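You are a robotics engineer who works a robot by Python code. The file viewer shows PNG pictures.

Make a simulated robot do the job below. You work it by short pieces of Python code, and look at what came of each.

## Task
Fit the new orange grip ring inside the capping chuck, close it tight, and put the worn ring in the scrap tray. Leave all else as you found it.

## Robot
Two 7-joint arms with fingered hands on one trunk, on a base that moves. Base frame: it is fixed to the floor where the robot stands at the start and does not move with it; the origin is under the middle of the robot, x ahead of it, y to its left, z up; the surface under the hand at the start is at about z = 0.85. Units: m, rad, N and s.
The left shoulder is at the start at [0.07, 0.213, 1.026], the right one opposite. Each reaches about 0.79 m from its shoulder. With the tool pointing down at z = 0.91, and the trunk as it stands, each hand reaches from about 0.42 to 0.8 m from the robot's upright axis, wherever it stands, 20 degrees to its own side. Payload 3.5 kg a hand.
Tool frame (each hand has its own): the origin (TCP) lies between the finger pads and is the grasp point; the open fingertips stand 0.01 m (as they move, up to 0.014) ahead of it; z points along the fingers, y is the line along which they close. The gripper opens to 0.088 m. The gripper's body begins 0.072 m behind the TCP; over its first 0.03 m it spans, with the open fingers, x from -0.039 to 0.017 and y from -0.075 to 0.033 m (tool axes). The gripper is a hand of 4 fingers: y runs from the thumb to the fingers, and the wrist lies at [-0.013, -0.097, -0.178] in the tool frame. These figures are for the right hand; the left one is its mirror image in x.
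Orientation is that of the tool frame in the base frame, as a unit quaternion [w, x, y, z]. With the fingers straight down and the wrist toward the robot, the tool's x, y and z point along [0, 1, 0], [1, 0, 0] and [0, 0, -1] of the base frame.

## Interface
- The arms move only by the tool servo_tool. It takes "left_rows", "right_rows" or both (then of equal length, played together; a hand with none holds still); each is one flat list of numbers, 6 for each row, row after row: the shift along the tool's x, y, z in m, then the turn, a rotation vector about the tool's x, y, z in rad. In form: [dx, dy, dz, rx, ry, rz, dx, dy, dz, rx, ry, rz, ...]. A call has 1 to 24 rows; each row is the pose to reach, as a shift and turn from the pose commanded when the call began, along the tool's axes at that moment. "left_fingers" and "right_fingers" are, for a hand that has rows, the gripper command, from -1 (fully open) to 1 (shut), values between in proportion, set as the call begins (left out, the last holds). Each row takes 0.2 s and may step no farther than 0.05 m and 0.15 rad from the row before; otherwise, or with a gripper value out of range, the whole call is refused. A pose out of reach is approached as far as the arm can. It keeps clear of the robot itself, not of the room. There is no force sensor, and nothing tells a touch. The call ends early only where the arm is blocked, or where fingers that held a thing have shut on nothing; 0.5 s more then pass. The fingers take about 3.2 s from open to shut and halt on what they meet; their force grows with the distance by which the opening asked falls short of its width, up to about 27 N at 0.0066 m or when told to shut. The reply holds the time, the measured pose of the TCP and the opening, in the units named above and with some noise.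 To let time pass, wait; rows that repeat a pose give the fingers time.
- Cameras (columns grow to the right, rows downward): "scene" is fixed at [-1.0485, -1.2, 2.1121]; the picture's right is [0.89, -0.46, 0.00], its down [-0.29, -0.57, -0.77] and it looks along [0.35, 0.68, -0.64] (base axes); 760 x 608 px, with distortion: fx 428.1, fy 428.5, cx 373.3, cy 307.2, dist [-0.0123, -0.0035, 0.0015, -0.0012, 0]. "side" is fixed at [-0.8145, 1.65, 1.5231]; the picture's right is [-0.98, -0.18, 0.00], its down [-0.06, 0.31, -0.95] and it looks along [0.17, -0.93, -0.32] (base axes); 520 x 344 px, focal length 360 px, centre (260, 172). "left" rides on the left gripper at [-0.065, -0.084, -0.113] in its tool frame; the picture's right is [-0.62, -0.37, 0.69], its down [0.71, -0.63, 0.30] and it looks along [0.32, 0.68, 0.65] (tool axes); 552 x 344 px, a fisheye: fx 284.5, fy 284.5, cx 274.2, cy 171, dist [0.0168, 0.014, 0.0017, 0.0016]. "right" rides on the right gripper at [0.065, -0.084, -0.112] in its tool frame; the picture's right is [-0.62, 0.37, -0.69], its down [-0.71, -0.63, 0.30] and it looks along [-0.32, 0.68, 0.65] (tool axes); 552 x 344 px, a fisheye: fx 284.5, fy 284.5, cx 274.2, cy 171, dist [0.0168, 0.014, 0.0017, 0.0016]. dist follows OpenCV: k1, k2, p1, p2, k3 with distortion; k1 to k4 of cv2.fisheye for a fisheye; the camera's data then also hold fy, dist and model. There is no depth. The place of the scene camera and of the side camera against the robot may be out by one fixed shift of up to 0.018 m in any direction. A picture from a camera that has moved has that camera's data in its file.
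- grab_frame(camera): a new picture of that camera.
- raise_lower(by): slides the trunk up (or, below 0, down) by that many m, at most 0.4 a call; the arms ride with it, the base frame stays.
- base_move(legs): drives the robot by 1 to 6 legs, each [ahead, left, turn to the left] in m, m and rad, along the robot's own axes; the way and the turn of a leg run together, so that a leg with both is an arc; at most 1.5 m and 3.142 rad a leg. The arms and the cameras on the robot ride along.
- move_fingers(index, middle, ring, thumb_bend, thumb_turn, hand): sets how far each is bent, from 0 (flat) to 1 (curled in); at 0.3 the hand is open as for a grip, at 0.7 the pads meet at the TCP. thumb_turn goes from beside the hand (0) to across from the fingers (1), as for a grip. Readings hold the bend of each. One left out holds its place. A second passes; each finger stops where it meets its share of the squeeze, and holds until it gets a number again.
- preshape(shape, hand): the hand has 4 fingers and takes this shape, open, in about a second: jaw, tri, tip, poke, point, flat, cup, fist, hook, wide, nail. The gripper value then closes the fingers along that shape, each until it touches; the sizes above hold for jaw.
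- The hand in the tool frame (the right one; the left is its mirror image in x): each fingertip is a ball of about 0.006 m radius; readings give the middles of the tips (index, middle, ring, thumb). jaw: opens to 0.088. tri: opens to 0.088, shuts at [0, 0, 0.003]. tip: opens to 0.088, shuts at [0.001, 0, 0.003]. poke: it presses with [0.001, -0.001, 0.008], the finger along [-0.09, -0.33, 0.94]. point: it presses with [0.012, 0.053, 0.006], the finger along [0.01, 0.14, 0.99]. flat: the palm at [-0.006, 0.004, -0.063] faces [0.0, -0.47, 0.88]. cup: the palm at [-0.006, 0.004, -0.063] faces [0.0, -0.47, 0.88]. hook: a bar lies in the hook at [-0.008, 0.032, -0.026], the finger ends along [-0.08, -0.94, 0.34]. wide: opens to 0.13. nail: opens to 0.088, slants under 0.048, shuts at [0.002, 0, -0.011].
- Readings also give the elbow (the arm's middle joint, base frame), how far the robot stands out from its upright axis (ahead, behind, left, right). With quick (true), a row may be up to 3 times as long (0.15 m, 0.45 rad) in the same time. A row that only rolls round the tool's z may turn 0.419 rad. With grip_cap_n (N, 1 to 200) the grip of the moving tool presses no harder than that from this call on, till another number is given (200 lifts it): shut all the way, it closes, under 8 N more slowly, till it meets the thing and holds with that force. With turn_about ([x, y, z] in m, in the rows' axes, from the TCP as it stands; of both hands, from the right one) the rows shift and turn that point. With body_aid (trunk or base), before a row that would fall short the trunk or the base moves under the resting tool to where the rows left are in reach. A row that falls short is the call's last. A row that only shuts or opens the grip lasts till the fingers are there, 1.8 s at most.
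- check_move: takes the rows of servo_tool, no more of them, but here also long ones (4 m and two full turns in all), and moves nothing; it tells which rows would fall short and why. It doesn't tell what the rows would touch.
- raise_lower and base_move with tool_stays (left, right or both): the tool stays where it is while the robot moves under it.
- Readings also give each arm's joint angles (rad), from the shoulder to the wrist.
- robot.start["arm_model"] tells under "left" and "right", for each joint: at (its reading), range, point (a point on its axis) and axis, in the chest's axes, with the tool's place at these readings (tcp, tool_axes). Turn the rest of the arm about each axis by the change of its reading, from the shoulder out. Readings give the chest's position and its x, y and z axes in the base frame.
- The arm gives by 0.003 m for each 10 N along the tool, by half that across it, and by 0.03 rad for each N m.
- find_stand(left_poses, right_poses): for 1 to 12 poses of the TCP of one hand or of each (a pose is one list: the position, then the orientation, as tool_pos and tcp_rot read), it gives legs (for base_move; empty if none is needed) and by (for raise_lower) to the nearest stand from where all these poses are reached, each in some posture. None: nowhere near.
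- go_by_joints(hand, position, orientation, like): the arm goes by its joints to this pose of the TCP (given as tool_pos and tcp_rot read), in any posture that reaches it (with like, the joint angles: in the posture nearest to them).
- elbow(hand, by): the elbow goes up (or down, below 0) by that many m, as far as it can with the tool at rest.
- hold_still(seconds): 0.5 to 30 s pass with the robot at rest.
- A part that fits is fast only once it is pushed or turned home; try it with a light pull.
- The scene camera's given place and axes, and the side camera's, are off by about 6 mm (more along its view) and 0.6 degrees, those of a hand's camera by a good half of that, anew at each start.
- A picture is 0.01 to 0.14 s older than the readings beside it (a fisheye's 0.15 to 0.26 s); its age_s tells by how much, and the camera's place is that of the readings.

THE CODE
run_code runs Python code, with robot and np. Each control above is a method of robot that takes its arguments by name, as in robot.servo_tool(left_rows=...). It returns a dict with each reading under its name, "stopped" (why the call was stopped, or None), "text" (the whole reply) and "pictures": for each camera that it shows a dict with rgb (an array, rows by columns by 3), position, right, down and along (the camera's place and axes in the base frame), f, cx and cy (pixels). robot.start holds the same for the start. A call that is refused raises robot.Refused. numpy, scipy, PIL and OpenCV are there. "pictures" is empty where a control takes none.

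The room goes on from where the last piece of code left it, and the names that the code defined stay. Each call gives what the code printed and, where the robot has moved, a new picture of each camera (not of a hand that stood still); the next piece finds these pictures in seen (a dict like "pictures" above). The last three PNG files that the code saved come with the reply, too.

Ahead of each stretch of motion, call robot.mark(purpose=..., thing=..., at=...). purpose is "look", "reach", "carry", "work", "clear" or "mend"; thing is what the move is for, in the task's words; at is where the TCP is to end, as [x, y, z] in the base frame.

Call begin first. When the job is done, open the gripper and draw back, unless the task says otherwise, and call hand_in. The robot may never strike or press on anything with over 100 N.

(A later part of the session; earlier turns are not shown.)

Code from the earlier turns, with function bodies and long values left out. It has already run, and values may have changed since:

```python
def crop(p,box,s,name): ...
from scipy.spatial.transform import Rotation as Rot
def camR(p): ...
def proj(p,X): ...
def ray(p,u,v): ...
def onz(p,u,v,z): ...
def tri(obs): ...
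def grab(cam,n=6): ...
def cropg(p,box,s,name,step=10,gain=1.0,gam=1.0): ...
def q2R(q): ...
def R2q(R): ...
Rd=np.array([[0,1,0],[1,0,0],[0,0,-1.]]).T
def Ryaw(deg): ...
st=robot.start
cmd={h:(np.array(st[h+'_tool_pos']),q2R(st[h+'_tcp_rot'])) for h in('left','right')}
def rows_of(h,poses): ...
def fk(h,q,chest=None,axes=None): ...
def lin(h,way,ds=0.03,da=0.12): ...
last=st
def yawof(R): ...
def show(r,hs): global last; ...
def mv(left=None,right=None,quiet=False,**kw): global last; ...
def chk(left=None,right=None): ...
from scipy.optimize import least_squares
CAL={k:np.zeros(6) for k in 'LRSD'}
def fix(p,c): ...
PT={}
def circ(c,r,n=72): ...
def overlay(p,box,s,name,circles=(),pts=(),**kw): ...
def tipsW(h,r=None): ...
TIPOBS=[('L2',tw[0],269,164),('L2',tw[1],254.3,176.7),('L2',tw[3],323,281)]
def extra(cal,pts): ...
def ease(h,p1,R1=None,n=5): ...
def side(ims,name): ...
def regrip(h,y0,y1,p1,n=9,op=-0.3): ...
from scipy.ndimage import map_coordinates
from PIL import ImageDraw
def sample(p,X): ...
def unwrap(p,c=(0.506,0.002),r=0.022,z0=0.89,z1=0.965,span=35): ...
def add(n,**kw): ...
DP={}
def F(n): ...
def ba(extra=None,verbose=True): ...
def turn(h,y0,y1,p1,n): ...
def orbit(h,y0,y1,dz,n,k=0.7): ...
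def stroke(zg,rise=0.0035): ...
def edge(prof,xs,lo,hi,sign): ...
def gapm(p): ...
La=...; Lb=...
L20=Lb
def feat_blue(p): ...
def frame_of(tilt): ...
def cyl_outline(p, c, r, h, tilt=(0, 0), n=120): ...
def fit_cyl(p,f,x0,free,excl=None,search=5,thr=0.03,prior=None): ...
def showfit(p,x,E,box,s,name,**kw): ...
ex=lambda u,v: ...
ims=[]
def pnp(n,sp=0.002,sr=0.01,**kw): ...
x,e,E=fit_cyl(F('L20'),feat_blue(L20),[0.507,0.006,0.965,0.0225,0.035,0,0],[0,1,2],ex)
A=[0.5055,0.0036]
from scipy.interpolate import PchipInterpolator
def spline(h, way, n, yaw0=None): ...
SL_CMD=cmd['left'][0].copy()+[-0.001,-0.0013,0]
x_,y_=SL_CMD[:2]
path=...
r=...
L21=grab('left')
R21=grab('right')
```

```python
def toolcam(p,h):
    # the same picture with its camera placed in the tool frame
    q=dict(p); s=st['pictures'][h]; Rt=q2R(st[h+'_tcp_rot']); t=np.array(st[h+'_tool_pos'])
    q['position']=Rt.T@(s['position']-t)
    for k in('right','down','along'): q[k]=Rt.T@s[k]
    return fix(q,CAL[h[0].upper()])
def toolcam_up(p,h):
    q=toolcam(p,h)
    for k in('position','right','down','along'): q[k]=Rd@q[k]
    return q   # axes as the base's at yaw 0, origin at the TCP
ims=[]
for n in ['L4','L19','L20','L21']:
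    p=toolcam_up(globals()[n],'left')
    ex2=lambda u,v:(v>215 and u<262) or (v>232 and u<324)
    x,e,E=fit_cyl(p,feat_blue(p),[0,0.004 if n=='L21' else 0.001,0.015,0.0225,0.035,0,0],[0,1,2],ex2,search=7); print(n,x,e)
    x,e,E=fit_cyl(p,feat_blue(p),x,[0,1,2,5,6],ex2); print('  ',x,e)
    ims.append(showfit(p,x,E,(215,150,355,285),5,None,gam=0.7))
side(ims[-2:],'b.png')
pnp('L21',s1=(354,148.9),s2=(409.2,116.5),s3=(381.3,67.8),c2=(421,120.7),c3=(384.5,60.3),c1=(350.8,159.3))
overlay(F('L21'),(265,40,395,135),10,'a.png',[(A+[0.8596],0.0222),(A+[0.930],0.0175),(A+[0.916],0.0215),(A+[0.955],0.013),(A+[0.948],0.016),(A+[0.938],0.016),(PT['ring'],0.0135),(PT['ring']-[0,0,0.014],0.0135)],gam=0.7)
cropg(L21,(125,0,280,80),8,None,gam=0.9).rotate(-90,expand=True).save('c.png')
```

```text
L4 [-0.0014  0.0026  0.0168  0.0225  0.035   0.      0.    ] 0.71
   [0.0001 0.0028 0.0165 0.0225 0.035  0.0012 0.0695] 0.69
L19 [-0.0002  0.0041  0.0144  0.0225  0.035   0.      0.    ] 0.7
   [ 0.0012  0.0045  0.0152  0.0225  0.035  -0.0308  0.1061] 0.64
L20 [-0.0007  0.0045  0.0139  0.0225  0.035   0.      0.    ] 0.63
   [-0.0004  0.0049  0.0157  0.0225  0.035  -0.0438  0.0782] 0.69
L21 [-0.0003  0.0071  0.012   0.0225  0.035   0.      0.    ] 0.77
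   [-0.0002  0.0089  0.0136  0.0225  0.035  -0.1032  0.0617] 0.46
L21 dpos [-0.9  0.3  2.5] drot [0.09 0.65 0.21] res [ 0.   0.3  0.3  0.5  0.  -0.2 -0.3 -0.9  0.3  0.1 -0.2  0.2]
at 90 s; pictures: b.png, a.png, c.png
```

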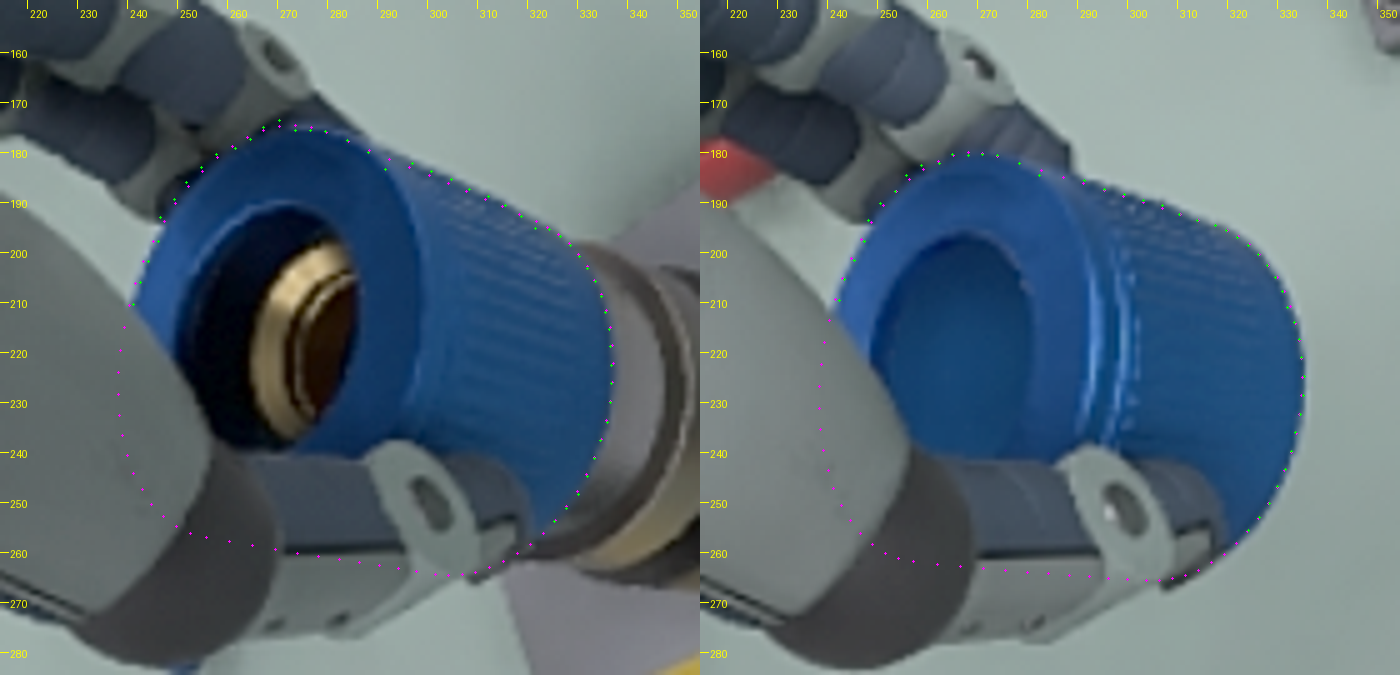

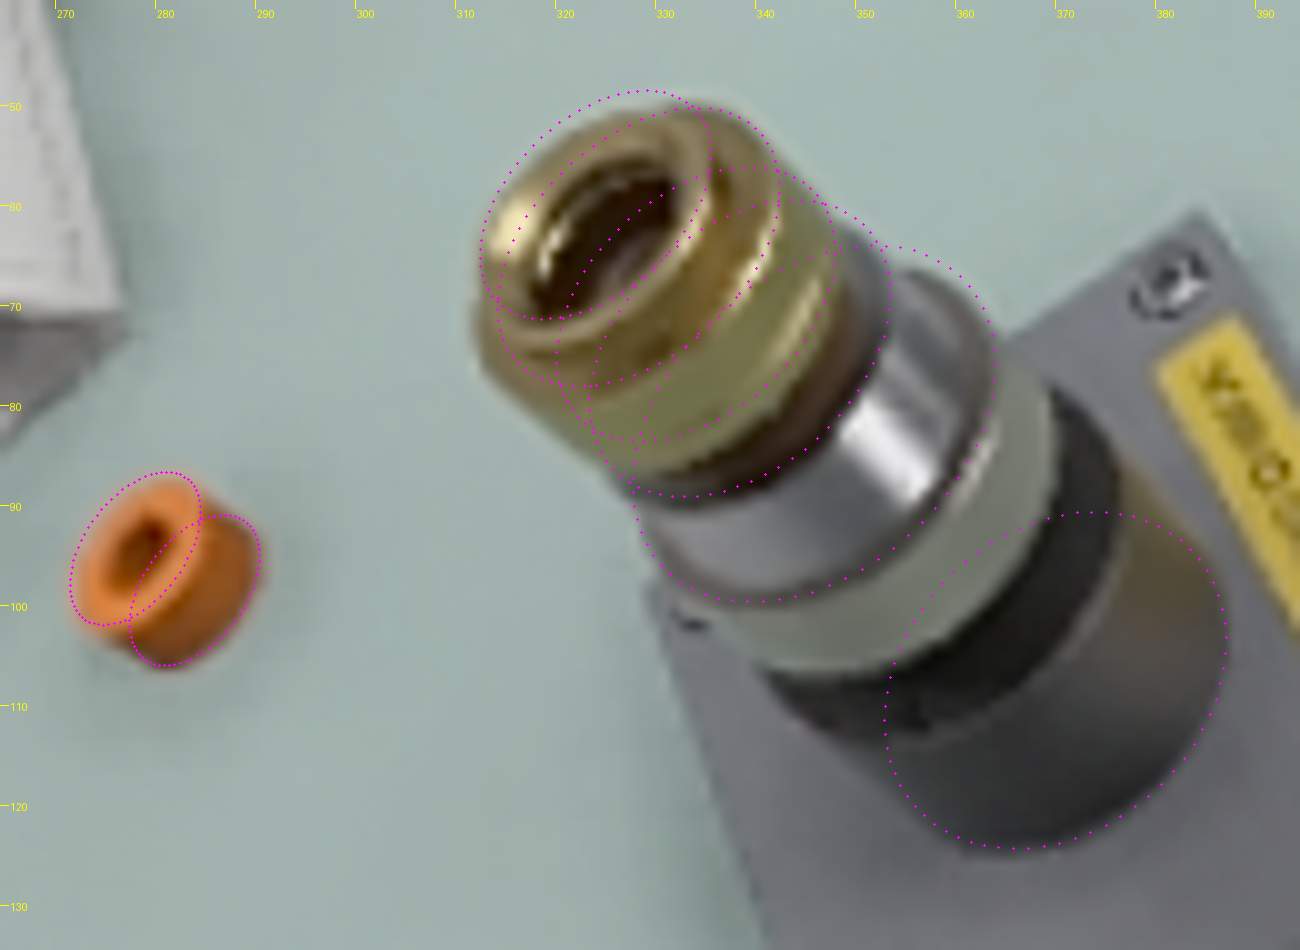

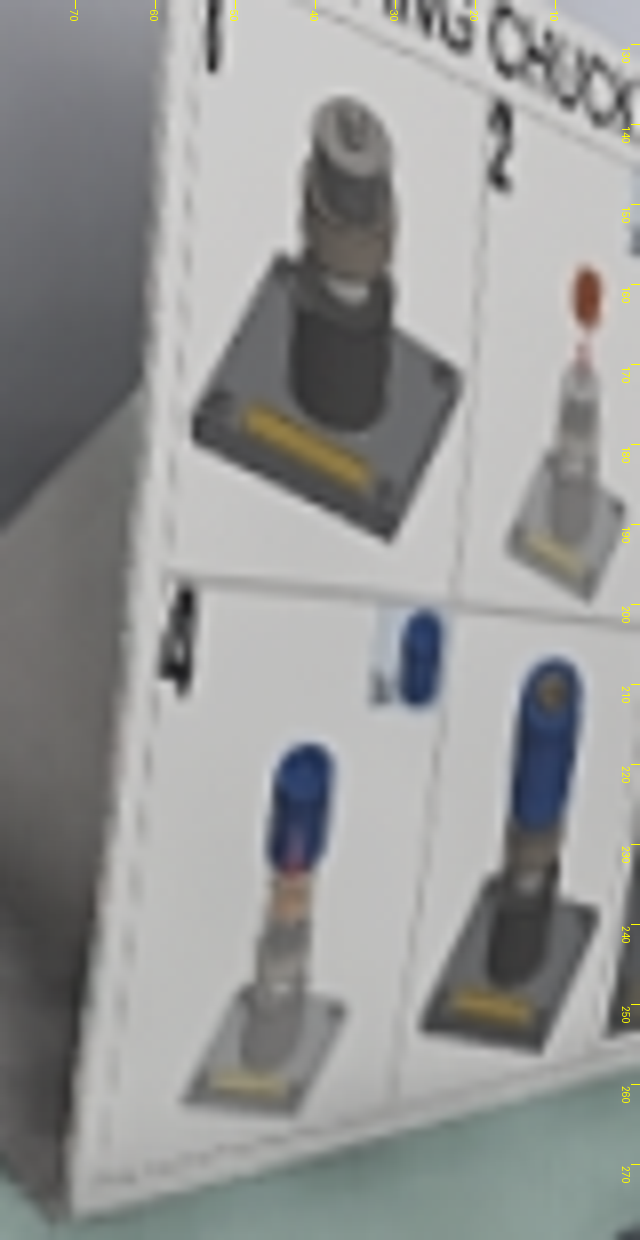

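```python
add('L21',s1=(354,148.9),s2=(409.2,116.5),s3=(381.3,67.8),c3=(384.5,60.3),c1=(350.8,159.3),c4=(328.8,98),ring=(278.2,95.0))
ba(extra)
SD=np.array([0.62,0.09])
robot.mark(purpose='carry',thing='blue sleeve of the capping chuck',at=[SD[0],SD[1],0.873])
path=spline('left',[(0.55,[0.612,0.095,0.925],-33),(0.75,[SD[0],SD[1],0.885],-30),(1,[SD[0],SD[1],0.8725],-30)],14)
if chk(left=path): r=mv(left=path,grip_cap_n=12)
L22=grab('left'); R22=grab('right'); r22=r
p=toolcam_up(L22,'left')
x,e,E=fit_cyl(p,feat_blue(p),[0,0.008,0.0136,0.0225,0.035,-0.1,0.06],[0,1,2,5,6],ex2); print('  ',x,e)
showfit(p,x,E,(215,150,375,295),7,'a.png',gam=0.7)
print(proj(F('R22'),[SD[0],SD[1],0.86]))
cropg(R22,(0,0,100,70),10,'b.png')
```

```text
L [-2.6  1.3 -5.6] [-0.25  0.74 -0.02] [0.6 0.7 0.9]
R [ 2.1 -3.3  0.1] [-0.13 -0.06  0.19] [2.1 1.9 1.7]
S [ 2.4 -1.1  5.6] [ 0.05 -0.1   0.22] [10.4 10.5 11.1]
D [-2.6 -1.8  5. ] [ 0.02 -0.05  0.1 ] [10.7 10.4 11.4]
L0 [ 0.2 -0.6 -0.4] [-0.07 -0.01  0.04]
L1 [ 0.6  0.8 -0.5] [ 0.18 -0.07  0.15]
L2 [ 0.1 -0.   0.4] [ 0.06 -0.02  0.06]
L21 [-1.   0.5  0.3] [-0.04  0.19 -0.05]
L3 [-0.   0.  -0.3] [ 0.   -0.04 -0.17]
L5b [-0.1 -0.7  0.4] [-0.06 -0.03 -0.05]
R0 [0.2 0.1 0.2] [ 0.03  0.02 -0.05]
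top [0.5058 0.0043 0.955 ] [0.5 0.7 1.1] L0[ 0.1 -0. ] L1[0.1 0.4] S0[-0.1  0.3] L2[-0.2 -0. ]
s1 [0.5338 0.0496 0.862 ] [0.6 0.5 1.2] L0[0.2 0. ] L1[ 0. -0.] L2[-0.3 -0.2] L3[0.1 0.2] L21[0.1 0.3]
s2 [0.4638 0.0373 0.862 ] [0.5 0.5 1.2] L0[-0.  -0.1] L1[0.1 0.1] L2[-0.1  0.1] L3[-0.1  0.1] L5b[-0.2 -0. ] L21[ 0.3 -0. ]
s3 [ 0.4777 -0.0425  0.862 ] [0.6 0.7 1.2] L0[-0.1  0.3] L1[0.4 0.1] L5b[-0.  -0.2] L21[-0.1 -0.4]
ring [ 0.6404 -0.0871  0.8659] [1.2 1.  1.5] L0[0.1 0.4] L1[-0.1 -0. ] R0[-0.1  0.1] S0[0.1 0.1] L5b[ 0.  -0.2] L21[-0.2 -0. ]
c3 [ 0.471  -0.0528  0.8601] [0.6 0.7 1.2] L0[-0.3 -0.2] L1[0.1 0.1] R0[-0.4  0.4] S0[ 0.2 -0.3] D0[-0.4  0.3] L5b[-0.1 -0.2] L21[ 0.  -0.2]
c2 [0.4535 0.0443 0.86  ] [0.6 0.6 1.2] L0[-0.  -0.2] L1[-0.4 -0.5] S0[ 0.3 -0.3] D0[-0.2 -0.1] L2[ 0.2 -0. ] L3[ 0.3 -0. ] L5b[0.  0.3]
c1 [0.5407 0.0593 0.8601] [0.6 0.5 1.2] L0[ 0.2 -0.1] L1[-0.1  0.1] D0[ 0.5 -0.2] L2[0.3 0.1] L3[-0.2 -0.1] L21[-0.1  0.2]
c4 [ 0.5572 -0.0374  0.8601] [0.7 0.7 1.2] R0[ 0.6 -0.7] S0[-0.5  0.2] L2[0.3 0.4] L3[-0.1 -0.4] L5b[0.4 0.4] L21[0.1 0.1]
tnl [0.7337 0.0189 0.8819] [2.9 1.6 2.7] L0[-0.9  0.1] R0[-1.1  1.6] L5b[-0.6 -1. ]
tnr [ 0.7471 -0.0852  0.8818] [3.7 1.8 3.6] L0[-0.1 -0. ] R0[-0.  0.]
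tfr [ 0.8297 -0.076   0.8806] [5.1 2.  4.1] L0[-0.2 -0.2] R0[-0.2  0.1]
s4 [ 0.5475 -0.0303  0.862 ] [0.7 0.7 1.2] L2[-0.1 -0.3] R0[ 0.2 -0.1] L3[-0.   0.1] L5b[-0.  0.]
plate middle [0.5057 0.0035 0.862 ]
max step 0.0235 0.085
every row is in reach
t 93.1 stopped None chest [0.003, 0.0004, 1.0256]
left pos [0.6187, 0.0884, 0.8744] err mm [-1.3 -1.6  1.9] yaw -30.0 roterr deg [0. 0. 0.] open 0.0354 
  bend [0.55, 0.52, 1.0, 0.54, 1.0] tips [[-0.0067, 0.0235, 0.0031], [0.0056, 0.0254, 0.004], [0.0207, -0.0048, -0.0555], [-0.0001, -0.027, 0.0025]] 
  q [2.164, 0.346, 0.808, 1.45, 0.534, -0.216, -0.82] elbow [0.3166, 0.2919, 1.17]
   [-0.0008  0.0075  0.013   0.0225  0.035  -0.0306  0.0246] 0.52
[[35.9802 17.9688]]
at 93 s; pictures: scene, left, side, a.png, b.png
```

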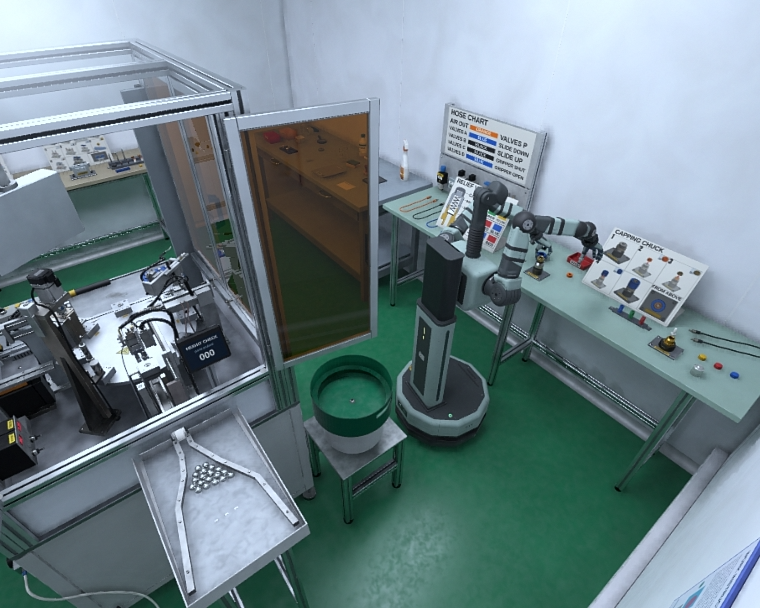

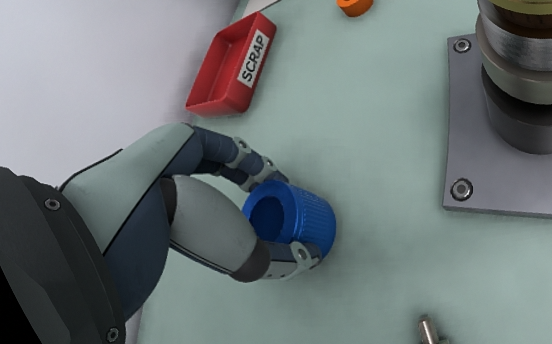

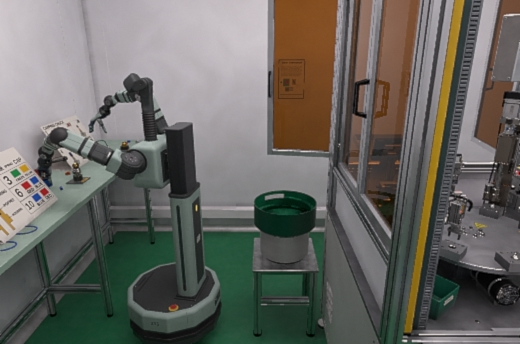

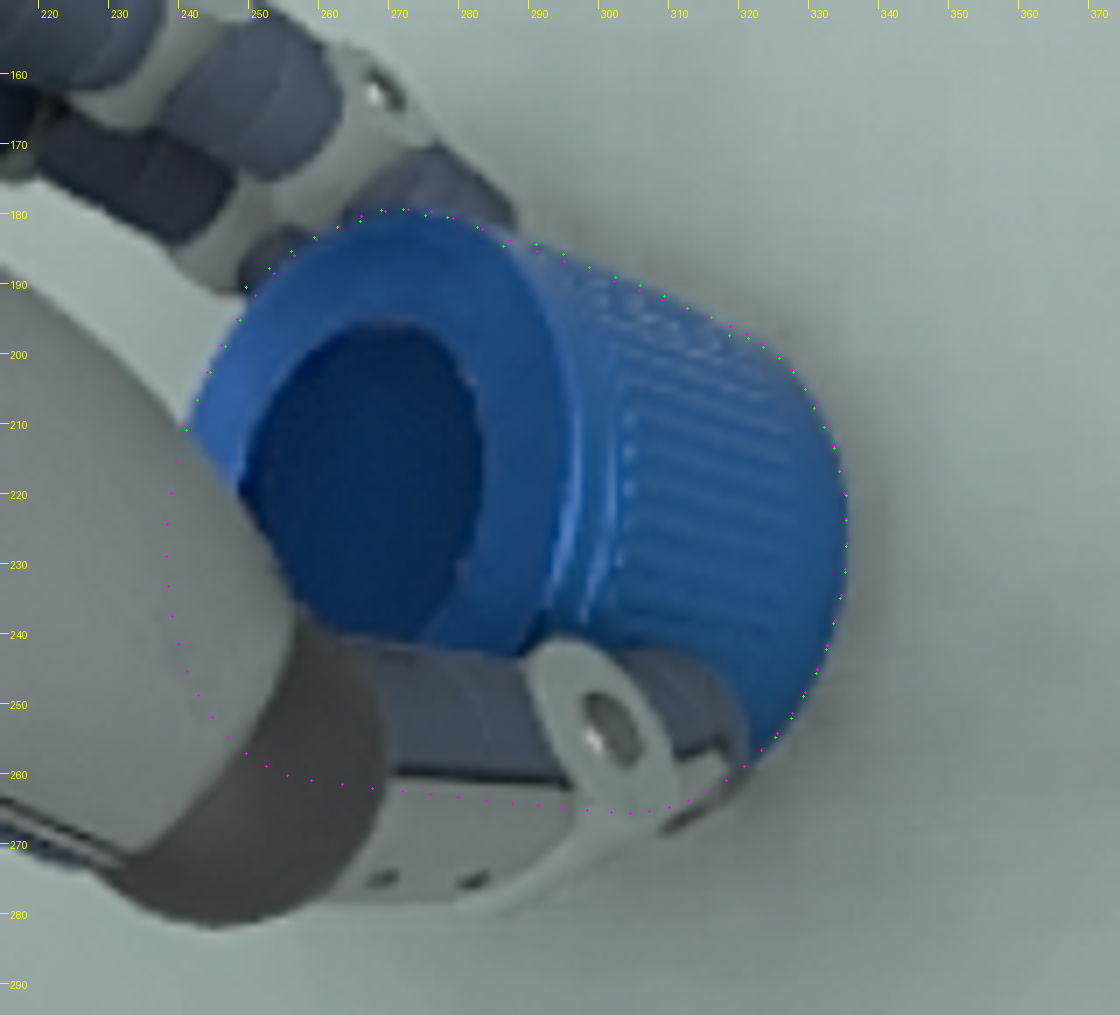

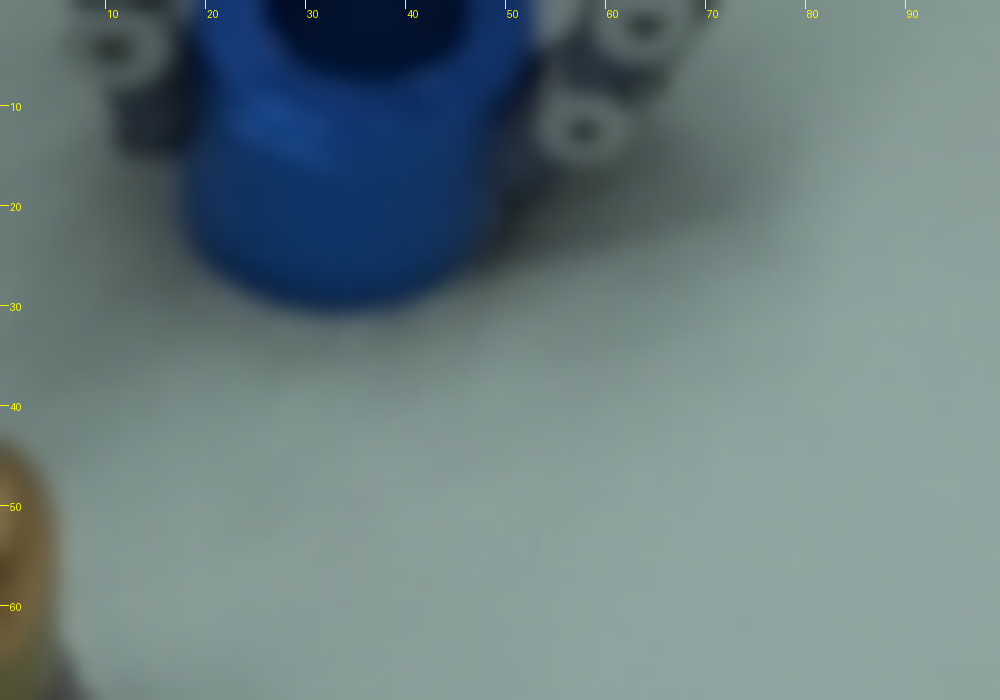

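```python
robot.mark(purpose='clear',thing='blue sleeve of the capping chuck',at=[SD[0],SD[1],0.873])
r=mv(left=[cmd['left']],left_fingers=-0.3)
L23=grab('left'); r23=r
p=F('L23'); xs_,e,E=fit_cyl(p,feat_blue(p),[0.622,0.095,0.8874,0.0225,0.035,0,0],[0,1],ex2); print('sleeve on table',xs_,e)
robot.mark(purpose='reach',thing='brass piece of the capping chuck',at=[0.506,0.003,0.9455])
r=robot.preshape(shape='tri',hand='right')
pl=spline('left',[(0.25,[SD[0],SD[1],0.925],-30),(0.45,[0.595,0.072,0.98],-40),(0.85,[0.51,0.007,0.982],-59),(1,[0.507,0.004,0.978],-60)],14)
pr=spline('right',[(0.85,[0.52,-0.173,1.022],43),(1,[0.52,-0.17,1.02],45)],14)
if chk(left=pl,right=pr): r=mv(left=pl,right=pr,left_fingers=-0.15,right_fingers=-0.05)
L24=grab('left'); R24=grab('right'); r24=r
cropg(L24,(255,150,455,320),6,'a.png',gam=0.7)
print(proj(F('R24'),[0.506,0.003,0.93]))
cropg(R24,(90,30,290,200),6,'b.png',gam=0.7)
```

```text
t 94.6 stopped None chest [0.0034, 0.0005, 1.0256]
left pos [0.6182, 0.0895, 0.8741] err mm [-1.8 -0.5  1.6] yaw -30.0 roterr deg [-0.06  0.1   0.  ] open 0.0589 
  bend [0.44, 0.44, 0.96, 0.43, 0.99] tips [[-0.0069, 0.0337, 0.0037], [0.0072, 0.0354, 0.0035], [0.0213, -0.0057, -0.0471], [-0.0002, -0.0355, 0.0031]] 
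  q [2.162, 0.344, 0.808, 1.45, 0.534, -0.216, -0.82] elbow [0.3156, 0.2914, 1.1667]
sleeve on table [0.6209 0.0951 0.8874 0.0225 0.035  0.     0.    ] 0.6
max step 0.0274 0.081
max step 0.0098 0.089
every row is in reach
t 99.4 stopped None chest [0.0028, 0.0004, 1.0246]
left pos [0.5054, 0.0018, 0.9786] err mm [-1.6 -2.2  0.6] yaw -60.0 roterr deg [0.   0.   0.02] open 0.0518 
  bend [0.47, 0.47, 0.95, 0.46, 1.0] tips [[-0.0067, 0.0312, 0.0043], [0.0074, 0.0309, 0.0037], [0.0211, -0.0059, -0.0458], [0.0001, -0.0324, 0.0028]] 
  q [2.417, 0.363, 0.967, 1.674, 0.504, -0.499, -0.976] elbow [0.2711, 0.2922, 1.2256]
right pos [0.5179, -0.1694, 1.0207] err mm [-2.1  0.6  0.7] yaw 44.8 roterr deg [-0.04 -0.11 -0.18] open 0.0457 
  bend [0.49, 0.5, 0.95, 0.5, 1.0] tips [[0.0072, 0.0292, 0.0034], [-0.0071, 0.0288, 0.0031], [-0.0208, -0.006, -0.046], [-0.001, -0.0299, 0.0021]] 
  q [2.777, -0.068, -0.372, 1.676, -0.911, -0.534, -0.351] elbow [0.2004, -0.2018, 1.293]
[[159.7409  59.9884]]
at 99 s; pictures: scene, right, left, side, a.png, b.png
```

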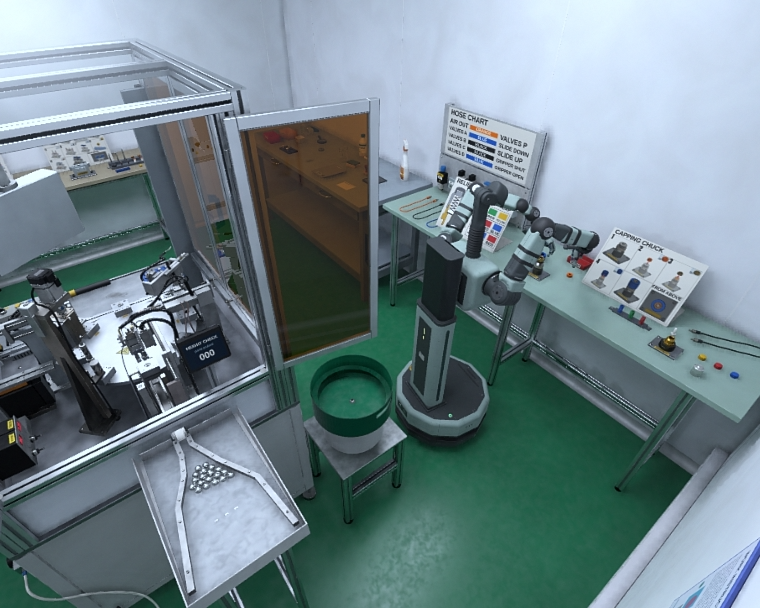

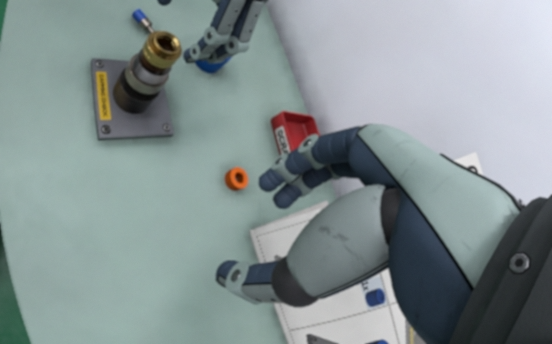

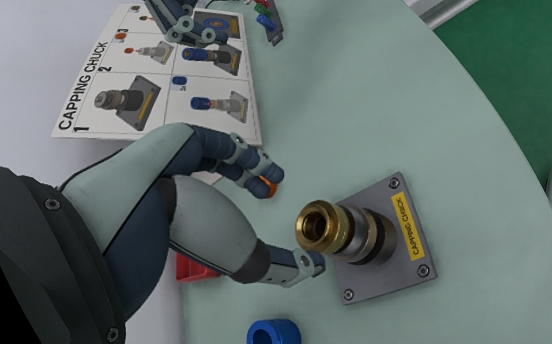

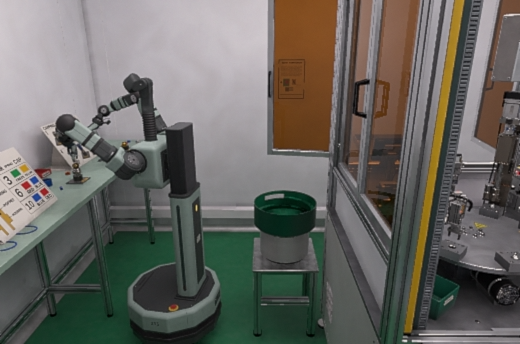

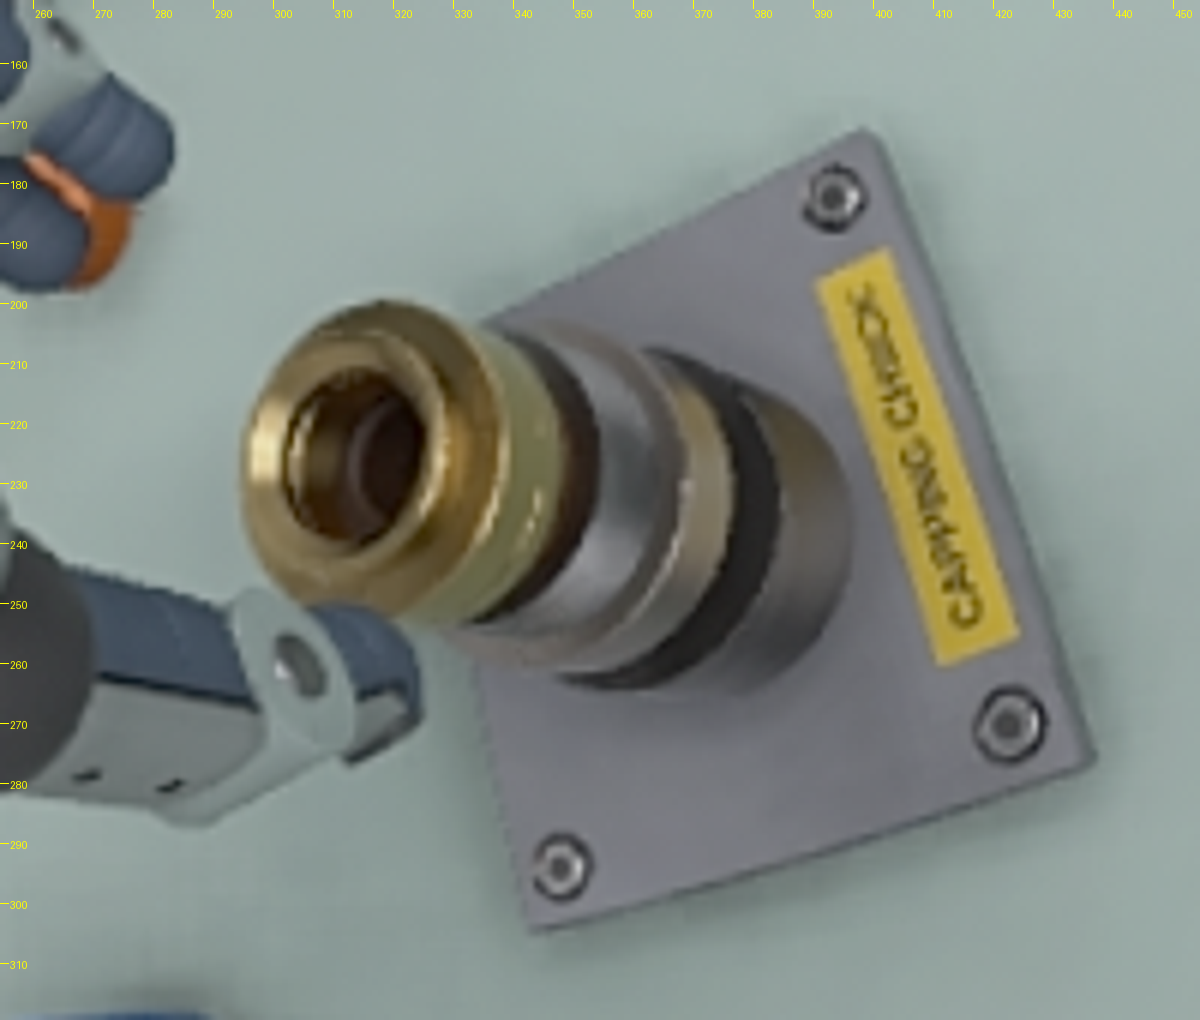

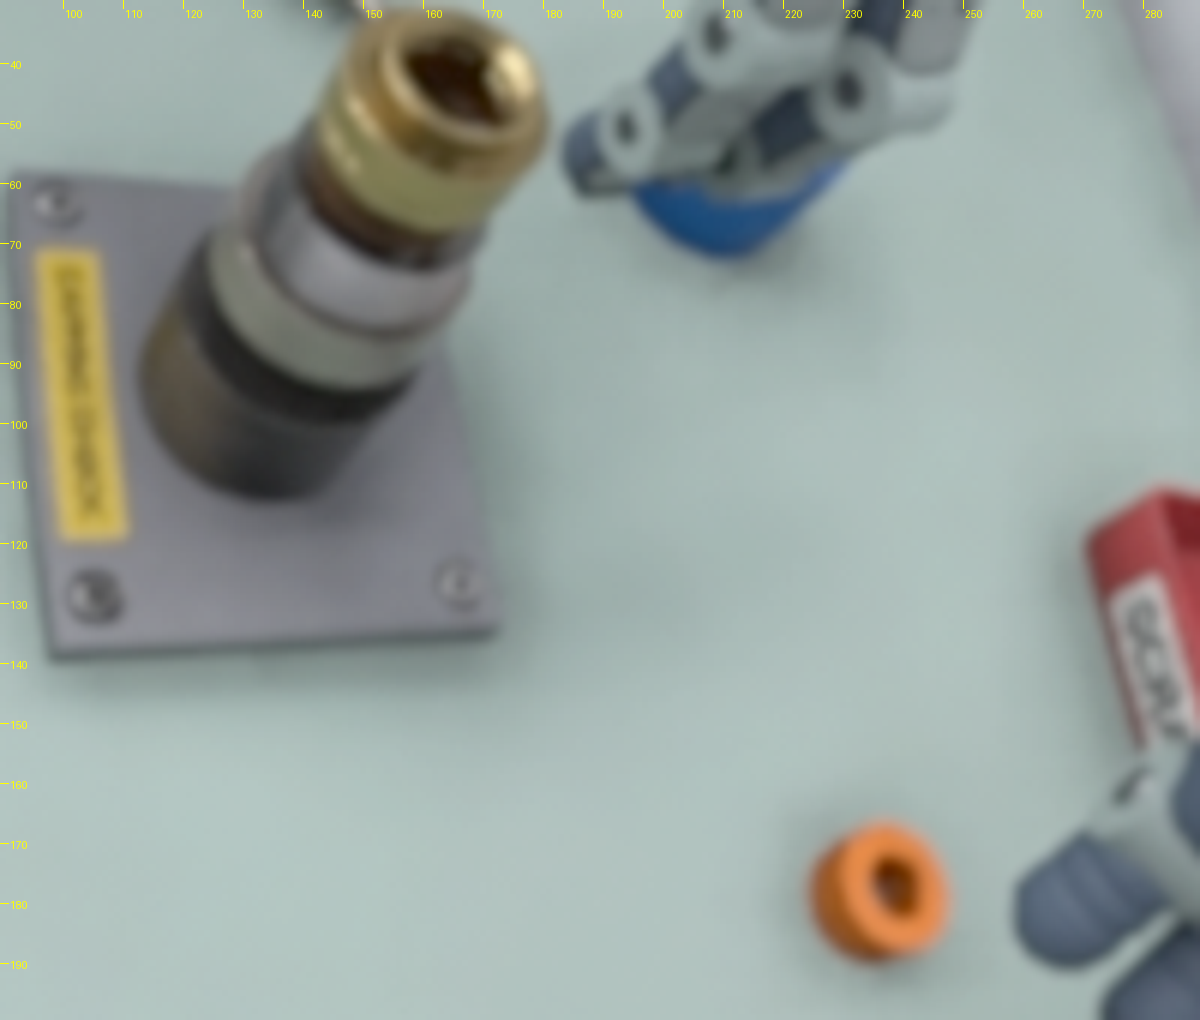

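```python
add('L24',s3=(393.3,182.3),s2=(422.7,270.0),s1=(348.0,293.9),c3=(398.7,170.5),c2=(437,276.3),c1=(342.7,305))
add('R24',s2=(99.2,63.3),s3=(105.5,128.8),s4=(166.2,126.7),c3=(97.5,138),c4=(172.6,133.7),ring=(238.6,177.2))
twr=tipsW('right',r24); twl=tipsW('left',r24); tw0=tipsW('right',st)
TIPOBS+=[('R24',twr[0],268,181.3),('R0',tw0[0],283,162.3),('R0',tw0[1],296,178.3),('R0',tw0[2],312,190.8),('L24',twl[0],274,173.7),('L24',twl[1],260.3,189)]
ba(extra)
def fit_circ(obs,x0,free=(0,1,2,3)):
    x=np.array(x0,float); free=list(free); cams={n:F(n) for n in obs}
    def res(y):
        z=x.copy(); z[free]=y; o=[]
        for n,pts in obs.items():
            uv=proj(cams[n],circ(z[:3],z[3],361)[:-1]); tg=np.roll(uv,-1,0)-np.roll(uv,1,0); nr=np.stack([tg[:,1],-tg[:,0]],1); nr/=np.linalg.norm(nr,axis=1)[:,None]
            for q in pts:
                i=np.argmin(np.linalg.norm(uv-q,axis=1)); o.append((uv[i]-q)@nr[i])
        return np.array(o)
    s=least_squares(res,x[free],x_scale=0.001); x[free]=s.x; return x,np.sqrt(np.mean(s.fun**2)).round(2)
cb=fit_circ({'L24':[(347.7,228),(346,238),(341,247),(333,252.5),(345.5,215),(341,208)],'R24':[(143,57),(148,62),(155,66.5),(162,68),(168,66)],'L21':[(329,86.5),(336,84.5),(342,80.5),(347,74),(349,66)]},A+[0.937,0.017]); print('brass bottom',cb)
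ct=fit_circ({'L24':[(338.8,226),(337.3,236),(331,246),(336,212),(329,203),(319,199.5)],'R24':[(144.5,47),(149,53),(156,57.5),(164,59.5),(173,58.5)],'L21':[(322,79.5),(330,77),(337,71),(341.5,63),(340,54)]},A+[0.947,0.017]); print('brass shoulder',ct)
cy=fit_circ({'L24':[(354.3,226),(352.5,238),(346,248),(336,253.5),(351,213)],'R24':[(138.5,60),(143,67),(150,72),(160,74.3)],'L21':[(334,91),(342,88),(349,81.5),(353,72)]},A+[0.93,0.018]); print('body top',cy)
cc=fit_circ({'L24':[(376.3,230),(374.5,243),(368,254),(357,261),(372,215)],'R24':[(124,76),(128,85),(137,92),(148,94.3)],'L21':[(348,106.8),(358,103.5),(366,96),(370,85)]},A+[0.903,0.022]); print('collar bottom',cc)
cs=[(c[0][:3],c[0][3]) for c in(cb,ct,cy,cc)]
overlay(F('L24'),(255,150,405,290),8,'a.png',cs,twl,gam=0.7); overlay(F('R24'),(100,20,210,120),9,'b.png',cs,twl,gam=0.7)
```

```text
L [-2.2  1.3 -5.4] [-0.15  0.86  0.13] [0.6 0.6 0.8]
R [ 2.8 -1.4  5.2] [-0.05 -0.36  0.33] [0.9 0.8 1.2]
S [ 0.9 -0.7  3.6] [ 0.02 -0.09  0.27] [10.3 10.5 11. ]
D [-2.2 -1.4  4.4] [-0.02 -0.02  0.1 ] [10.7 10.4 11.4]
L0 [ 0.3 -0.4 -0.3] [-0.03 -0.01  0.05]
L1 [ 0.6  0.8 -0.4] [ 0.17 -0.09  0.16]
L2 [ 0.2 -0.4  0.4] [-0.01 -0.02  0.08]
L21 [-0.9  0.7  0.3] [-0.01  0.15 -0.03]
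L24 [-0.2  0.1 -0.1] [-0.02  0.09 -0.  ]
L3 [ 0.1 -0.5 -0.5] [-0.03 -0.05 -0.14]
L5b [-0.6 -1.2  0.2] [-0.13  0.05 -0.01]
R0 [-0.8  0.1  0.9] [ 0.1   0.14 -0.03]
R24 [ 1.3  0.8 -0.5] [ 0.09 -0.16  0.01]
top [0.5054 0.0036 0.9537] [0.5 0.6 1. ] L0[ 0.1 -0. ] L1[0.1 0.4] S0[-0.1  0.2] L2[-0.2 -0. ]
s1 [0.5338 0.0489 0.8601] [0.5 0.5 1. ] L0[ 0.2 -0. ] L1[-0. -0.] L2[-0.3 -0.2] L3[0.1 0.2] L21[0.1 0.3] L24[0.1 0.2]
s2 [0.4634 0.0369 0.8601] [0.5 0.5 1. ] L0[-0.  -0.1] L1[0.1 0.1] L2[-0.1  0.1] L3[-0.1  0.2] L5b[-0.3 -0. ] L21[ 0.3 -0. ] L24[0.  0.1] R24[-0.2  0.1]
s3 [ 0.4771 -0.0434  0.8601] [0.5 0.5 1. ] L0[-0.   0.2] L1[0.3 0. ] L5b[ 0.1 -0.2] L21[-0.2 -0.4] L24[-0. -0.] R24[ 0.1 -0.2]
ring [ 0.6403 -0.0887  0.864 ] [1.  0.7 1.2] L0[0.  0.3] L1[-0.2 -0. ] R0[0.3 0.1] S0[0.2 0.1] L5b[-0.  -0.1] L21[-0.2 -0.1] R24[-0.4 -0.2]
c3 [ 0.4703 -0.0537  0.8581] [0.5 0.5 1. ] L0[-0.3 -0.2] L1[0.1 0.1] R0[-1.1  0.7] S0[ 0.2 -0.3] D0[-0.3  0.3] L5b[-0.1 -0.1] L21[ 0.1 -0.2] L24[ 0.  -0.3] R24[ 1. -0.]
c2 [0.453  0.0439 0.8581] [0.5 0.5 1. ] L0[ 0.  -0.1] L1[-0.4 -0.6] S0[ 0.3 -0.3] D0[-0.2 -0.1] L2[ 0.2 -0.1] L3[ 0.3 -0.1] L5b[0.1 0.4] L24[-0.3  0.2]
c1 [0.5408 0.0587 0.8582] [0.5 0.5 1. ] L0[ 0.1 -0.2] L1[-0.1  0.2] D0[ 0.5 -0.2] L2[0.2 0.1] L3[-0.2 -0.1] L21[-0.1  0.3] L24[ 0.3 -0.1]
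c4 [ 0.557  -0.0385  0.8582] [0.6 0.6 1. ] R0[ 0.6 -0.7] S0[-0.4  0.2] L2[0.3 0.3] L3[ 0.  -0.5] L5b[0.4 0.4] L21[0.1 0. ] R24[0.2 0.3]
tnl [0.7335 0.0174 0.8801] [2.8 1.5 2.5] L0[-0.6  0.1] R0[-0.8  1.5] L5b[-0.7 -0.8]
tnr [ 0.746  -0.0866  0.8801] [3.5 1.6 3.5] L0[0.2 0.2] R0[ 0.2 -0.1]
tfr [ 0.828  -0.0774  0.879 ] [4.8 1.8 3.9] L0[0.1 0.1] R0[ 0.1 -0.1]
s4 [ 0.5474 -0.0314  0.8601] [0.6 0.5 1. ] L2[-0.1 -0.2] R0[ 0.2 -0.2] L3[0.  0.2] L5b[-0.  -0.1] R24[-0.5 -0.1]
plate middle [0.5054 0.0028 0.8601]
brass bottom (array([0.5054, 0.0043, 0.9351, 0.0169]), np.float64(0.43))
brass shoulder (array([0.5048, 0.0038, 0.9462, 0.0165]), np.float64(1.15))
body top (array([0.5059, 0.0031, 0.9271, 0.0178]), np.float64(0.26))
collar bottom (array([0.5061, 0.0021, 0.8996, 0.0225]), np.float64(0.41))
at 99 s; pictures: a.png, b.png
```

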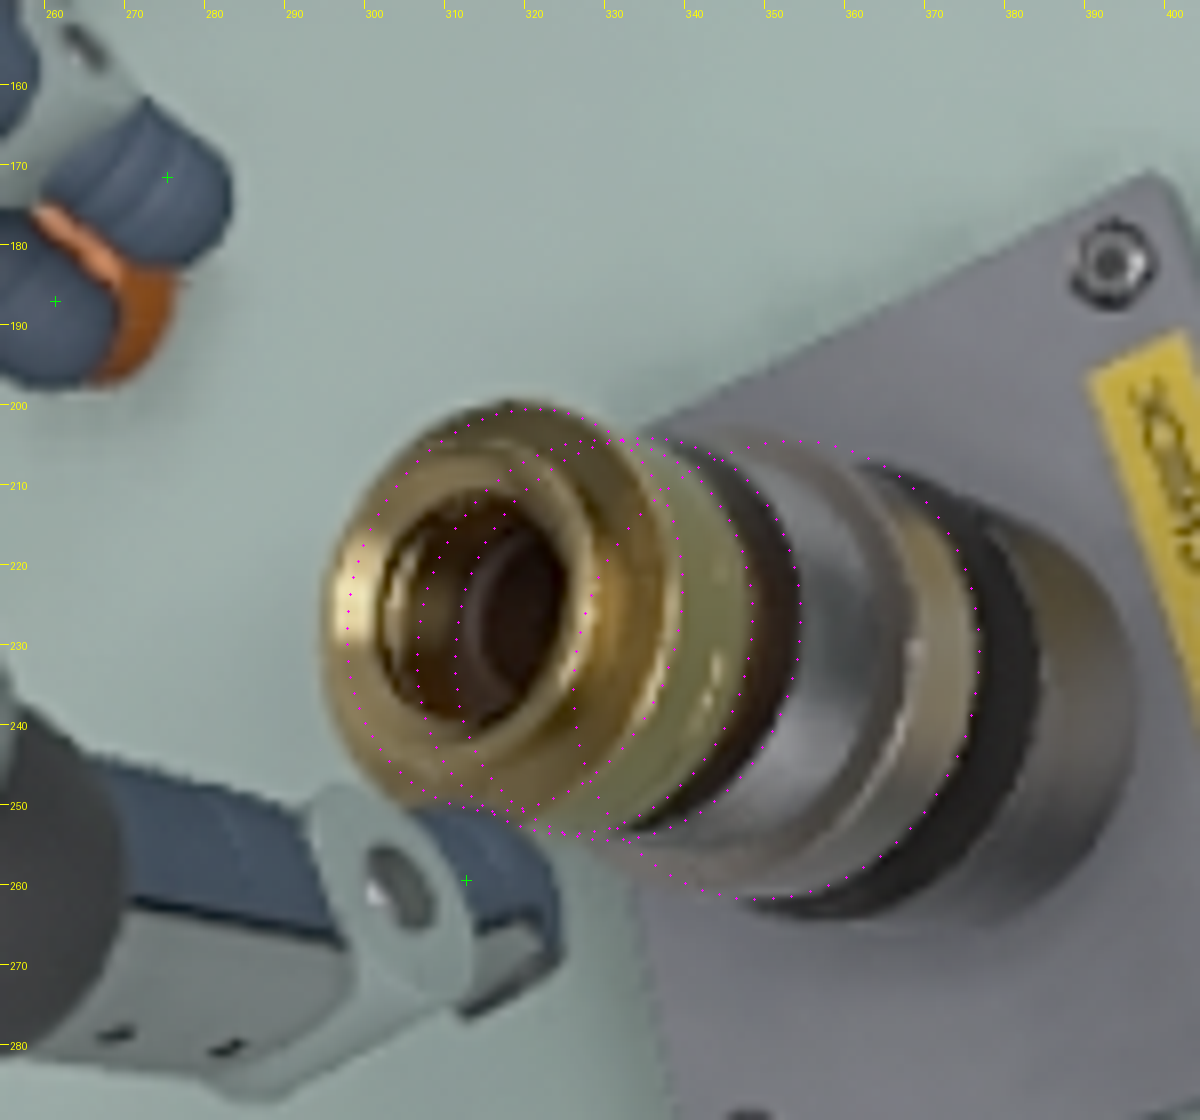

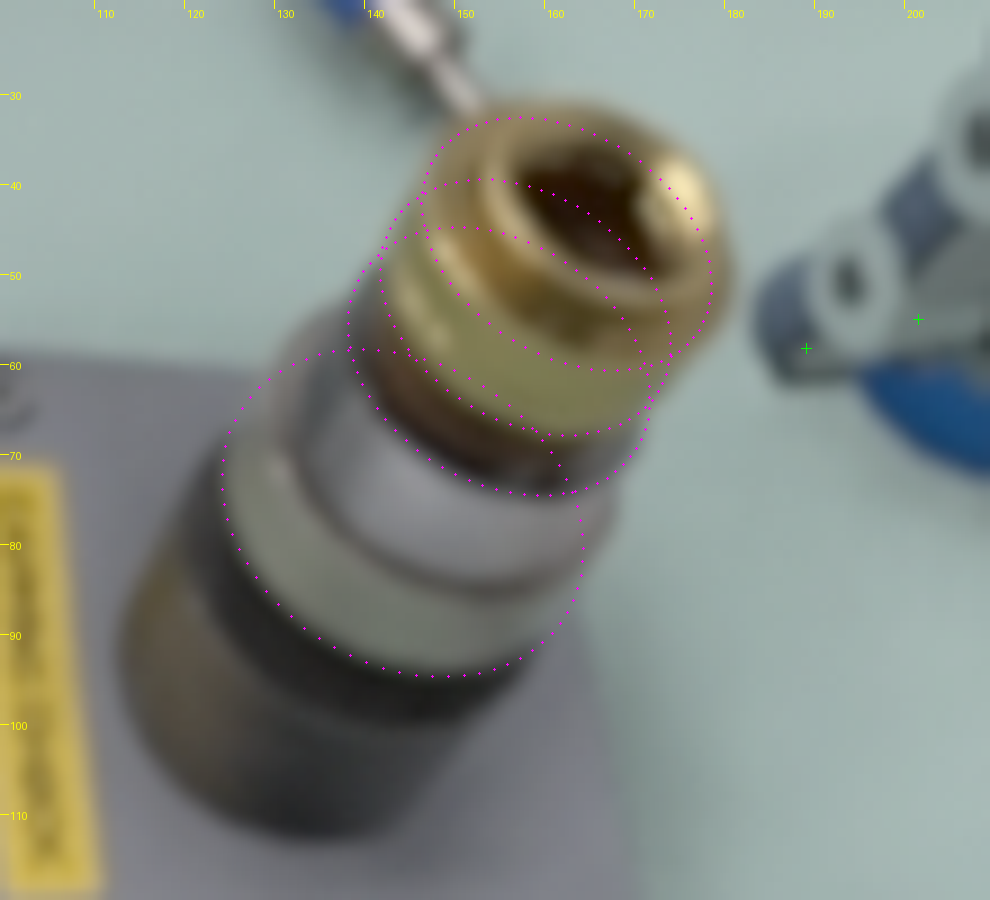

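```python
r=mv(left=ease('left',[0.5071,0.0050,0.9432],n=5))
e_=np.array(r['left_tool_pos'])-[0.5055,0.004,0.9438]; print(e_*1e3)
if np.abs(e_).max()<0.0016:
    r=mv(left=[cmd['left']],left_fingers=1,grip_cap_n=8)
L25=grab('left'); R25=grab('right'); r25=r
overlay(F('L25'),(235,150,385,290),8,'a.png',cs[:3],tipsW('left'),gam=0.7); overlay(F('R25'),(100,10,210,110),9,'b.png',[],tipsW('left'),gam=0.7)
```

```text
t 100.8 stopped None chest [0.0028, 0.0004, 1.0246]
left pos [0.5043, 0.0036, 0.9445] err mm [-2.8 -1.4  1.3] yaw -60.0 roterr deg [0.   0.   0.02] open 0.0518 
  bend [0.47, 0.47, 0.95, 0.46, 1.0] tips [[-0.0067, 0.0312, 0.0043], [0.0074, 0.0309, 0.0037], [0.0211, -0.0059, -0.0458], [0.0001, -0.0324, 0.0028]] 
  q [2.367, 0.372, 0.939, 1.728, 0.469, -0.41, -0.986] elbow [0.2801, 0.2981, 1.2164]
[-1.2 -0.4  0.7]
t 102.7 stopped None chest [0.0031, 0.0, 1.0246]
left pos [0.5065, 0.0028, 0.9438] err mm [-0.6 -2.2  0.6] yaw -60.0 roterr deg [0.   0.   0.02] open 0.0292 
  bend [0.57, 0.56, 0.98, 0.56, 1.0] tips [[-0.0069, 0.0197, 0.003], [0.0076, 0.0218, 0.0025], [0.0215, -0.0062, -0.051], [-0.0007, -0.021, 0.0023]] 
  q [2.367, 0.372, 0.939, 1.726, 0.468, -0.41, -0.986] elbow [0.2802, 0.2978, 1.2119]
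at 103 s; pictures: scene, left, side, a.png, b.png
```

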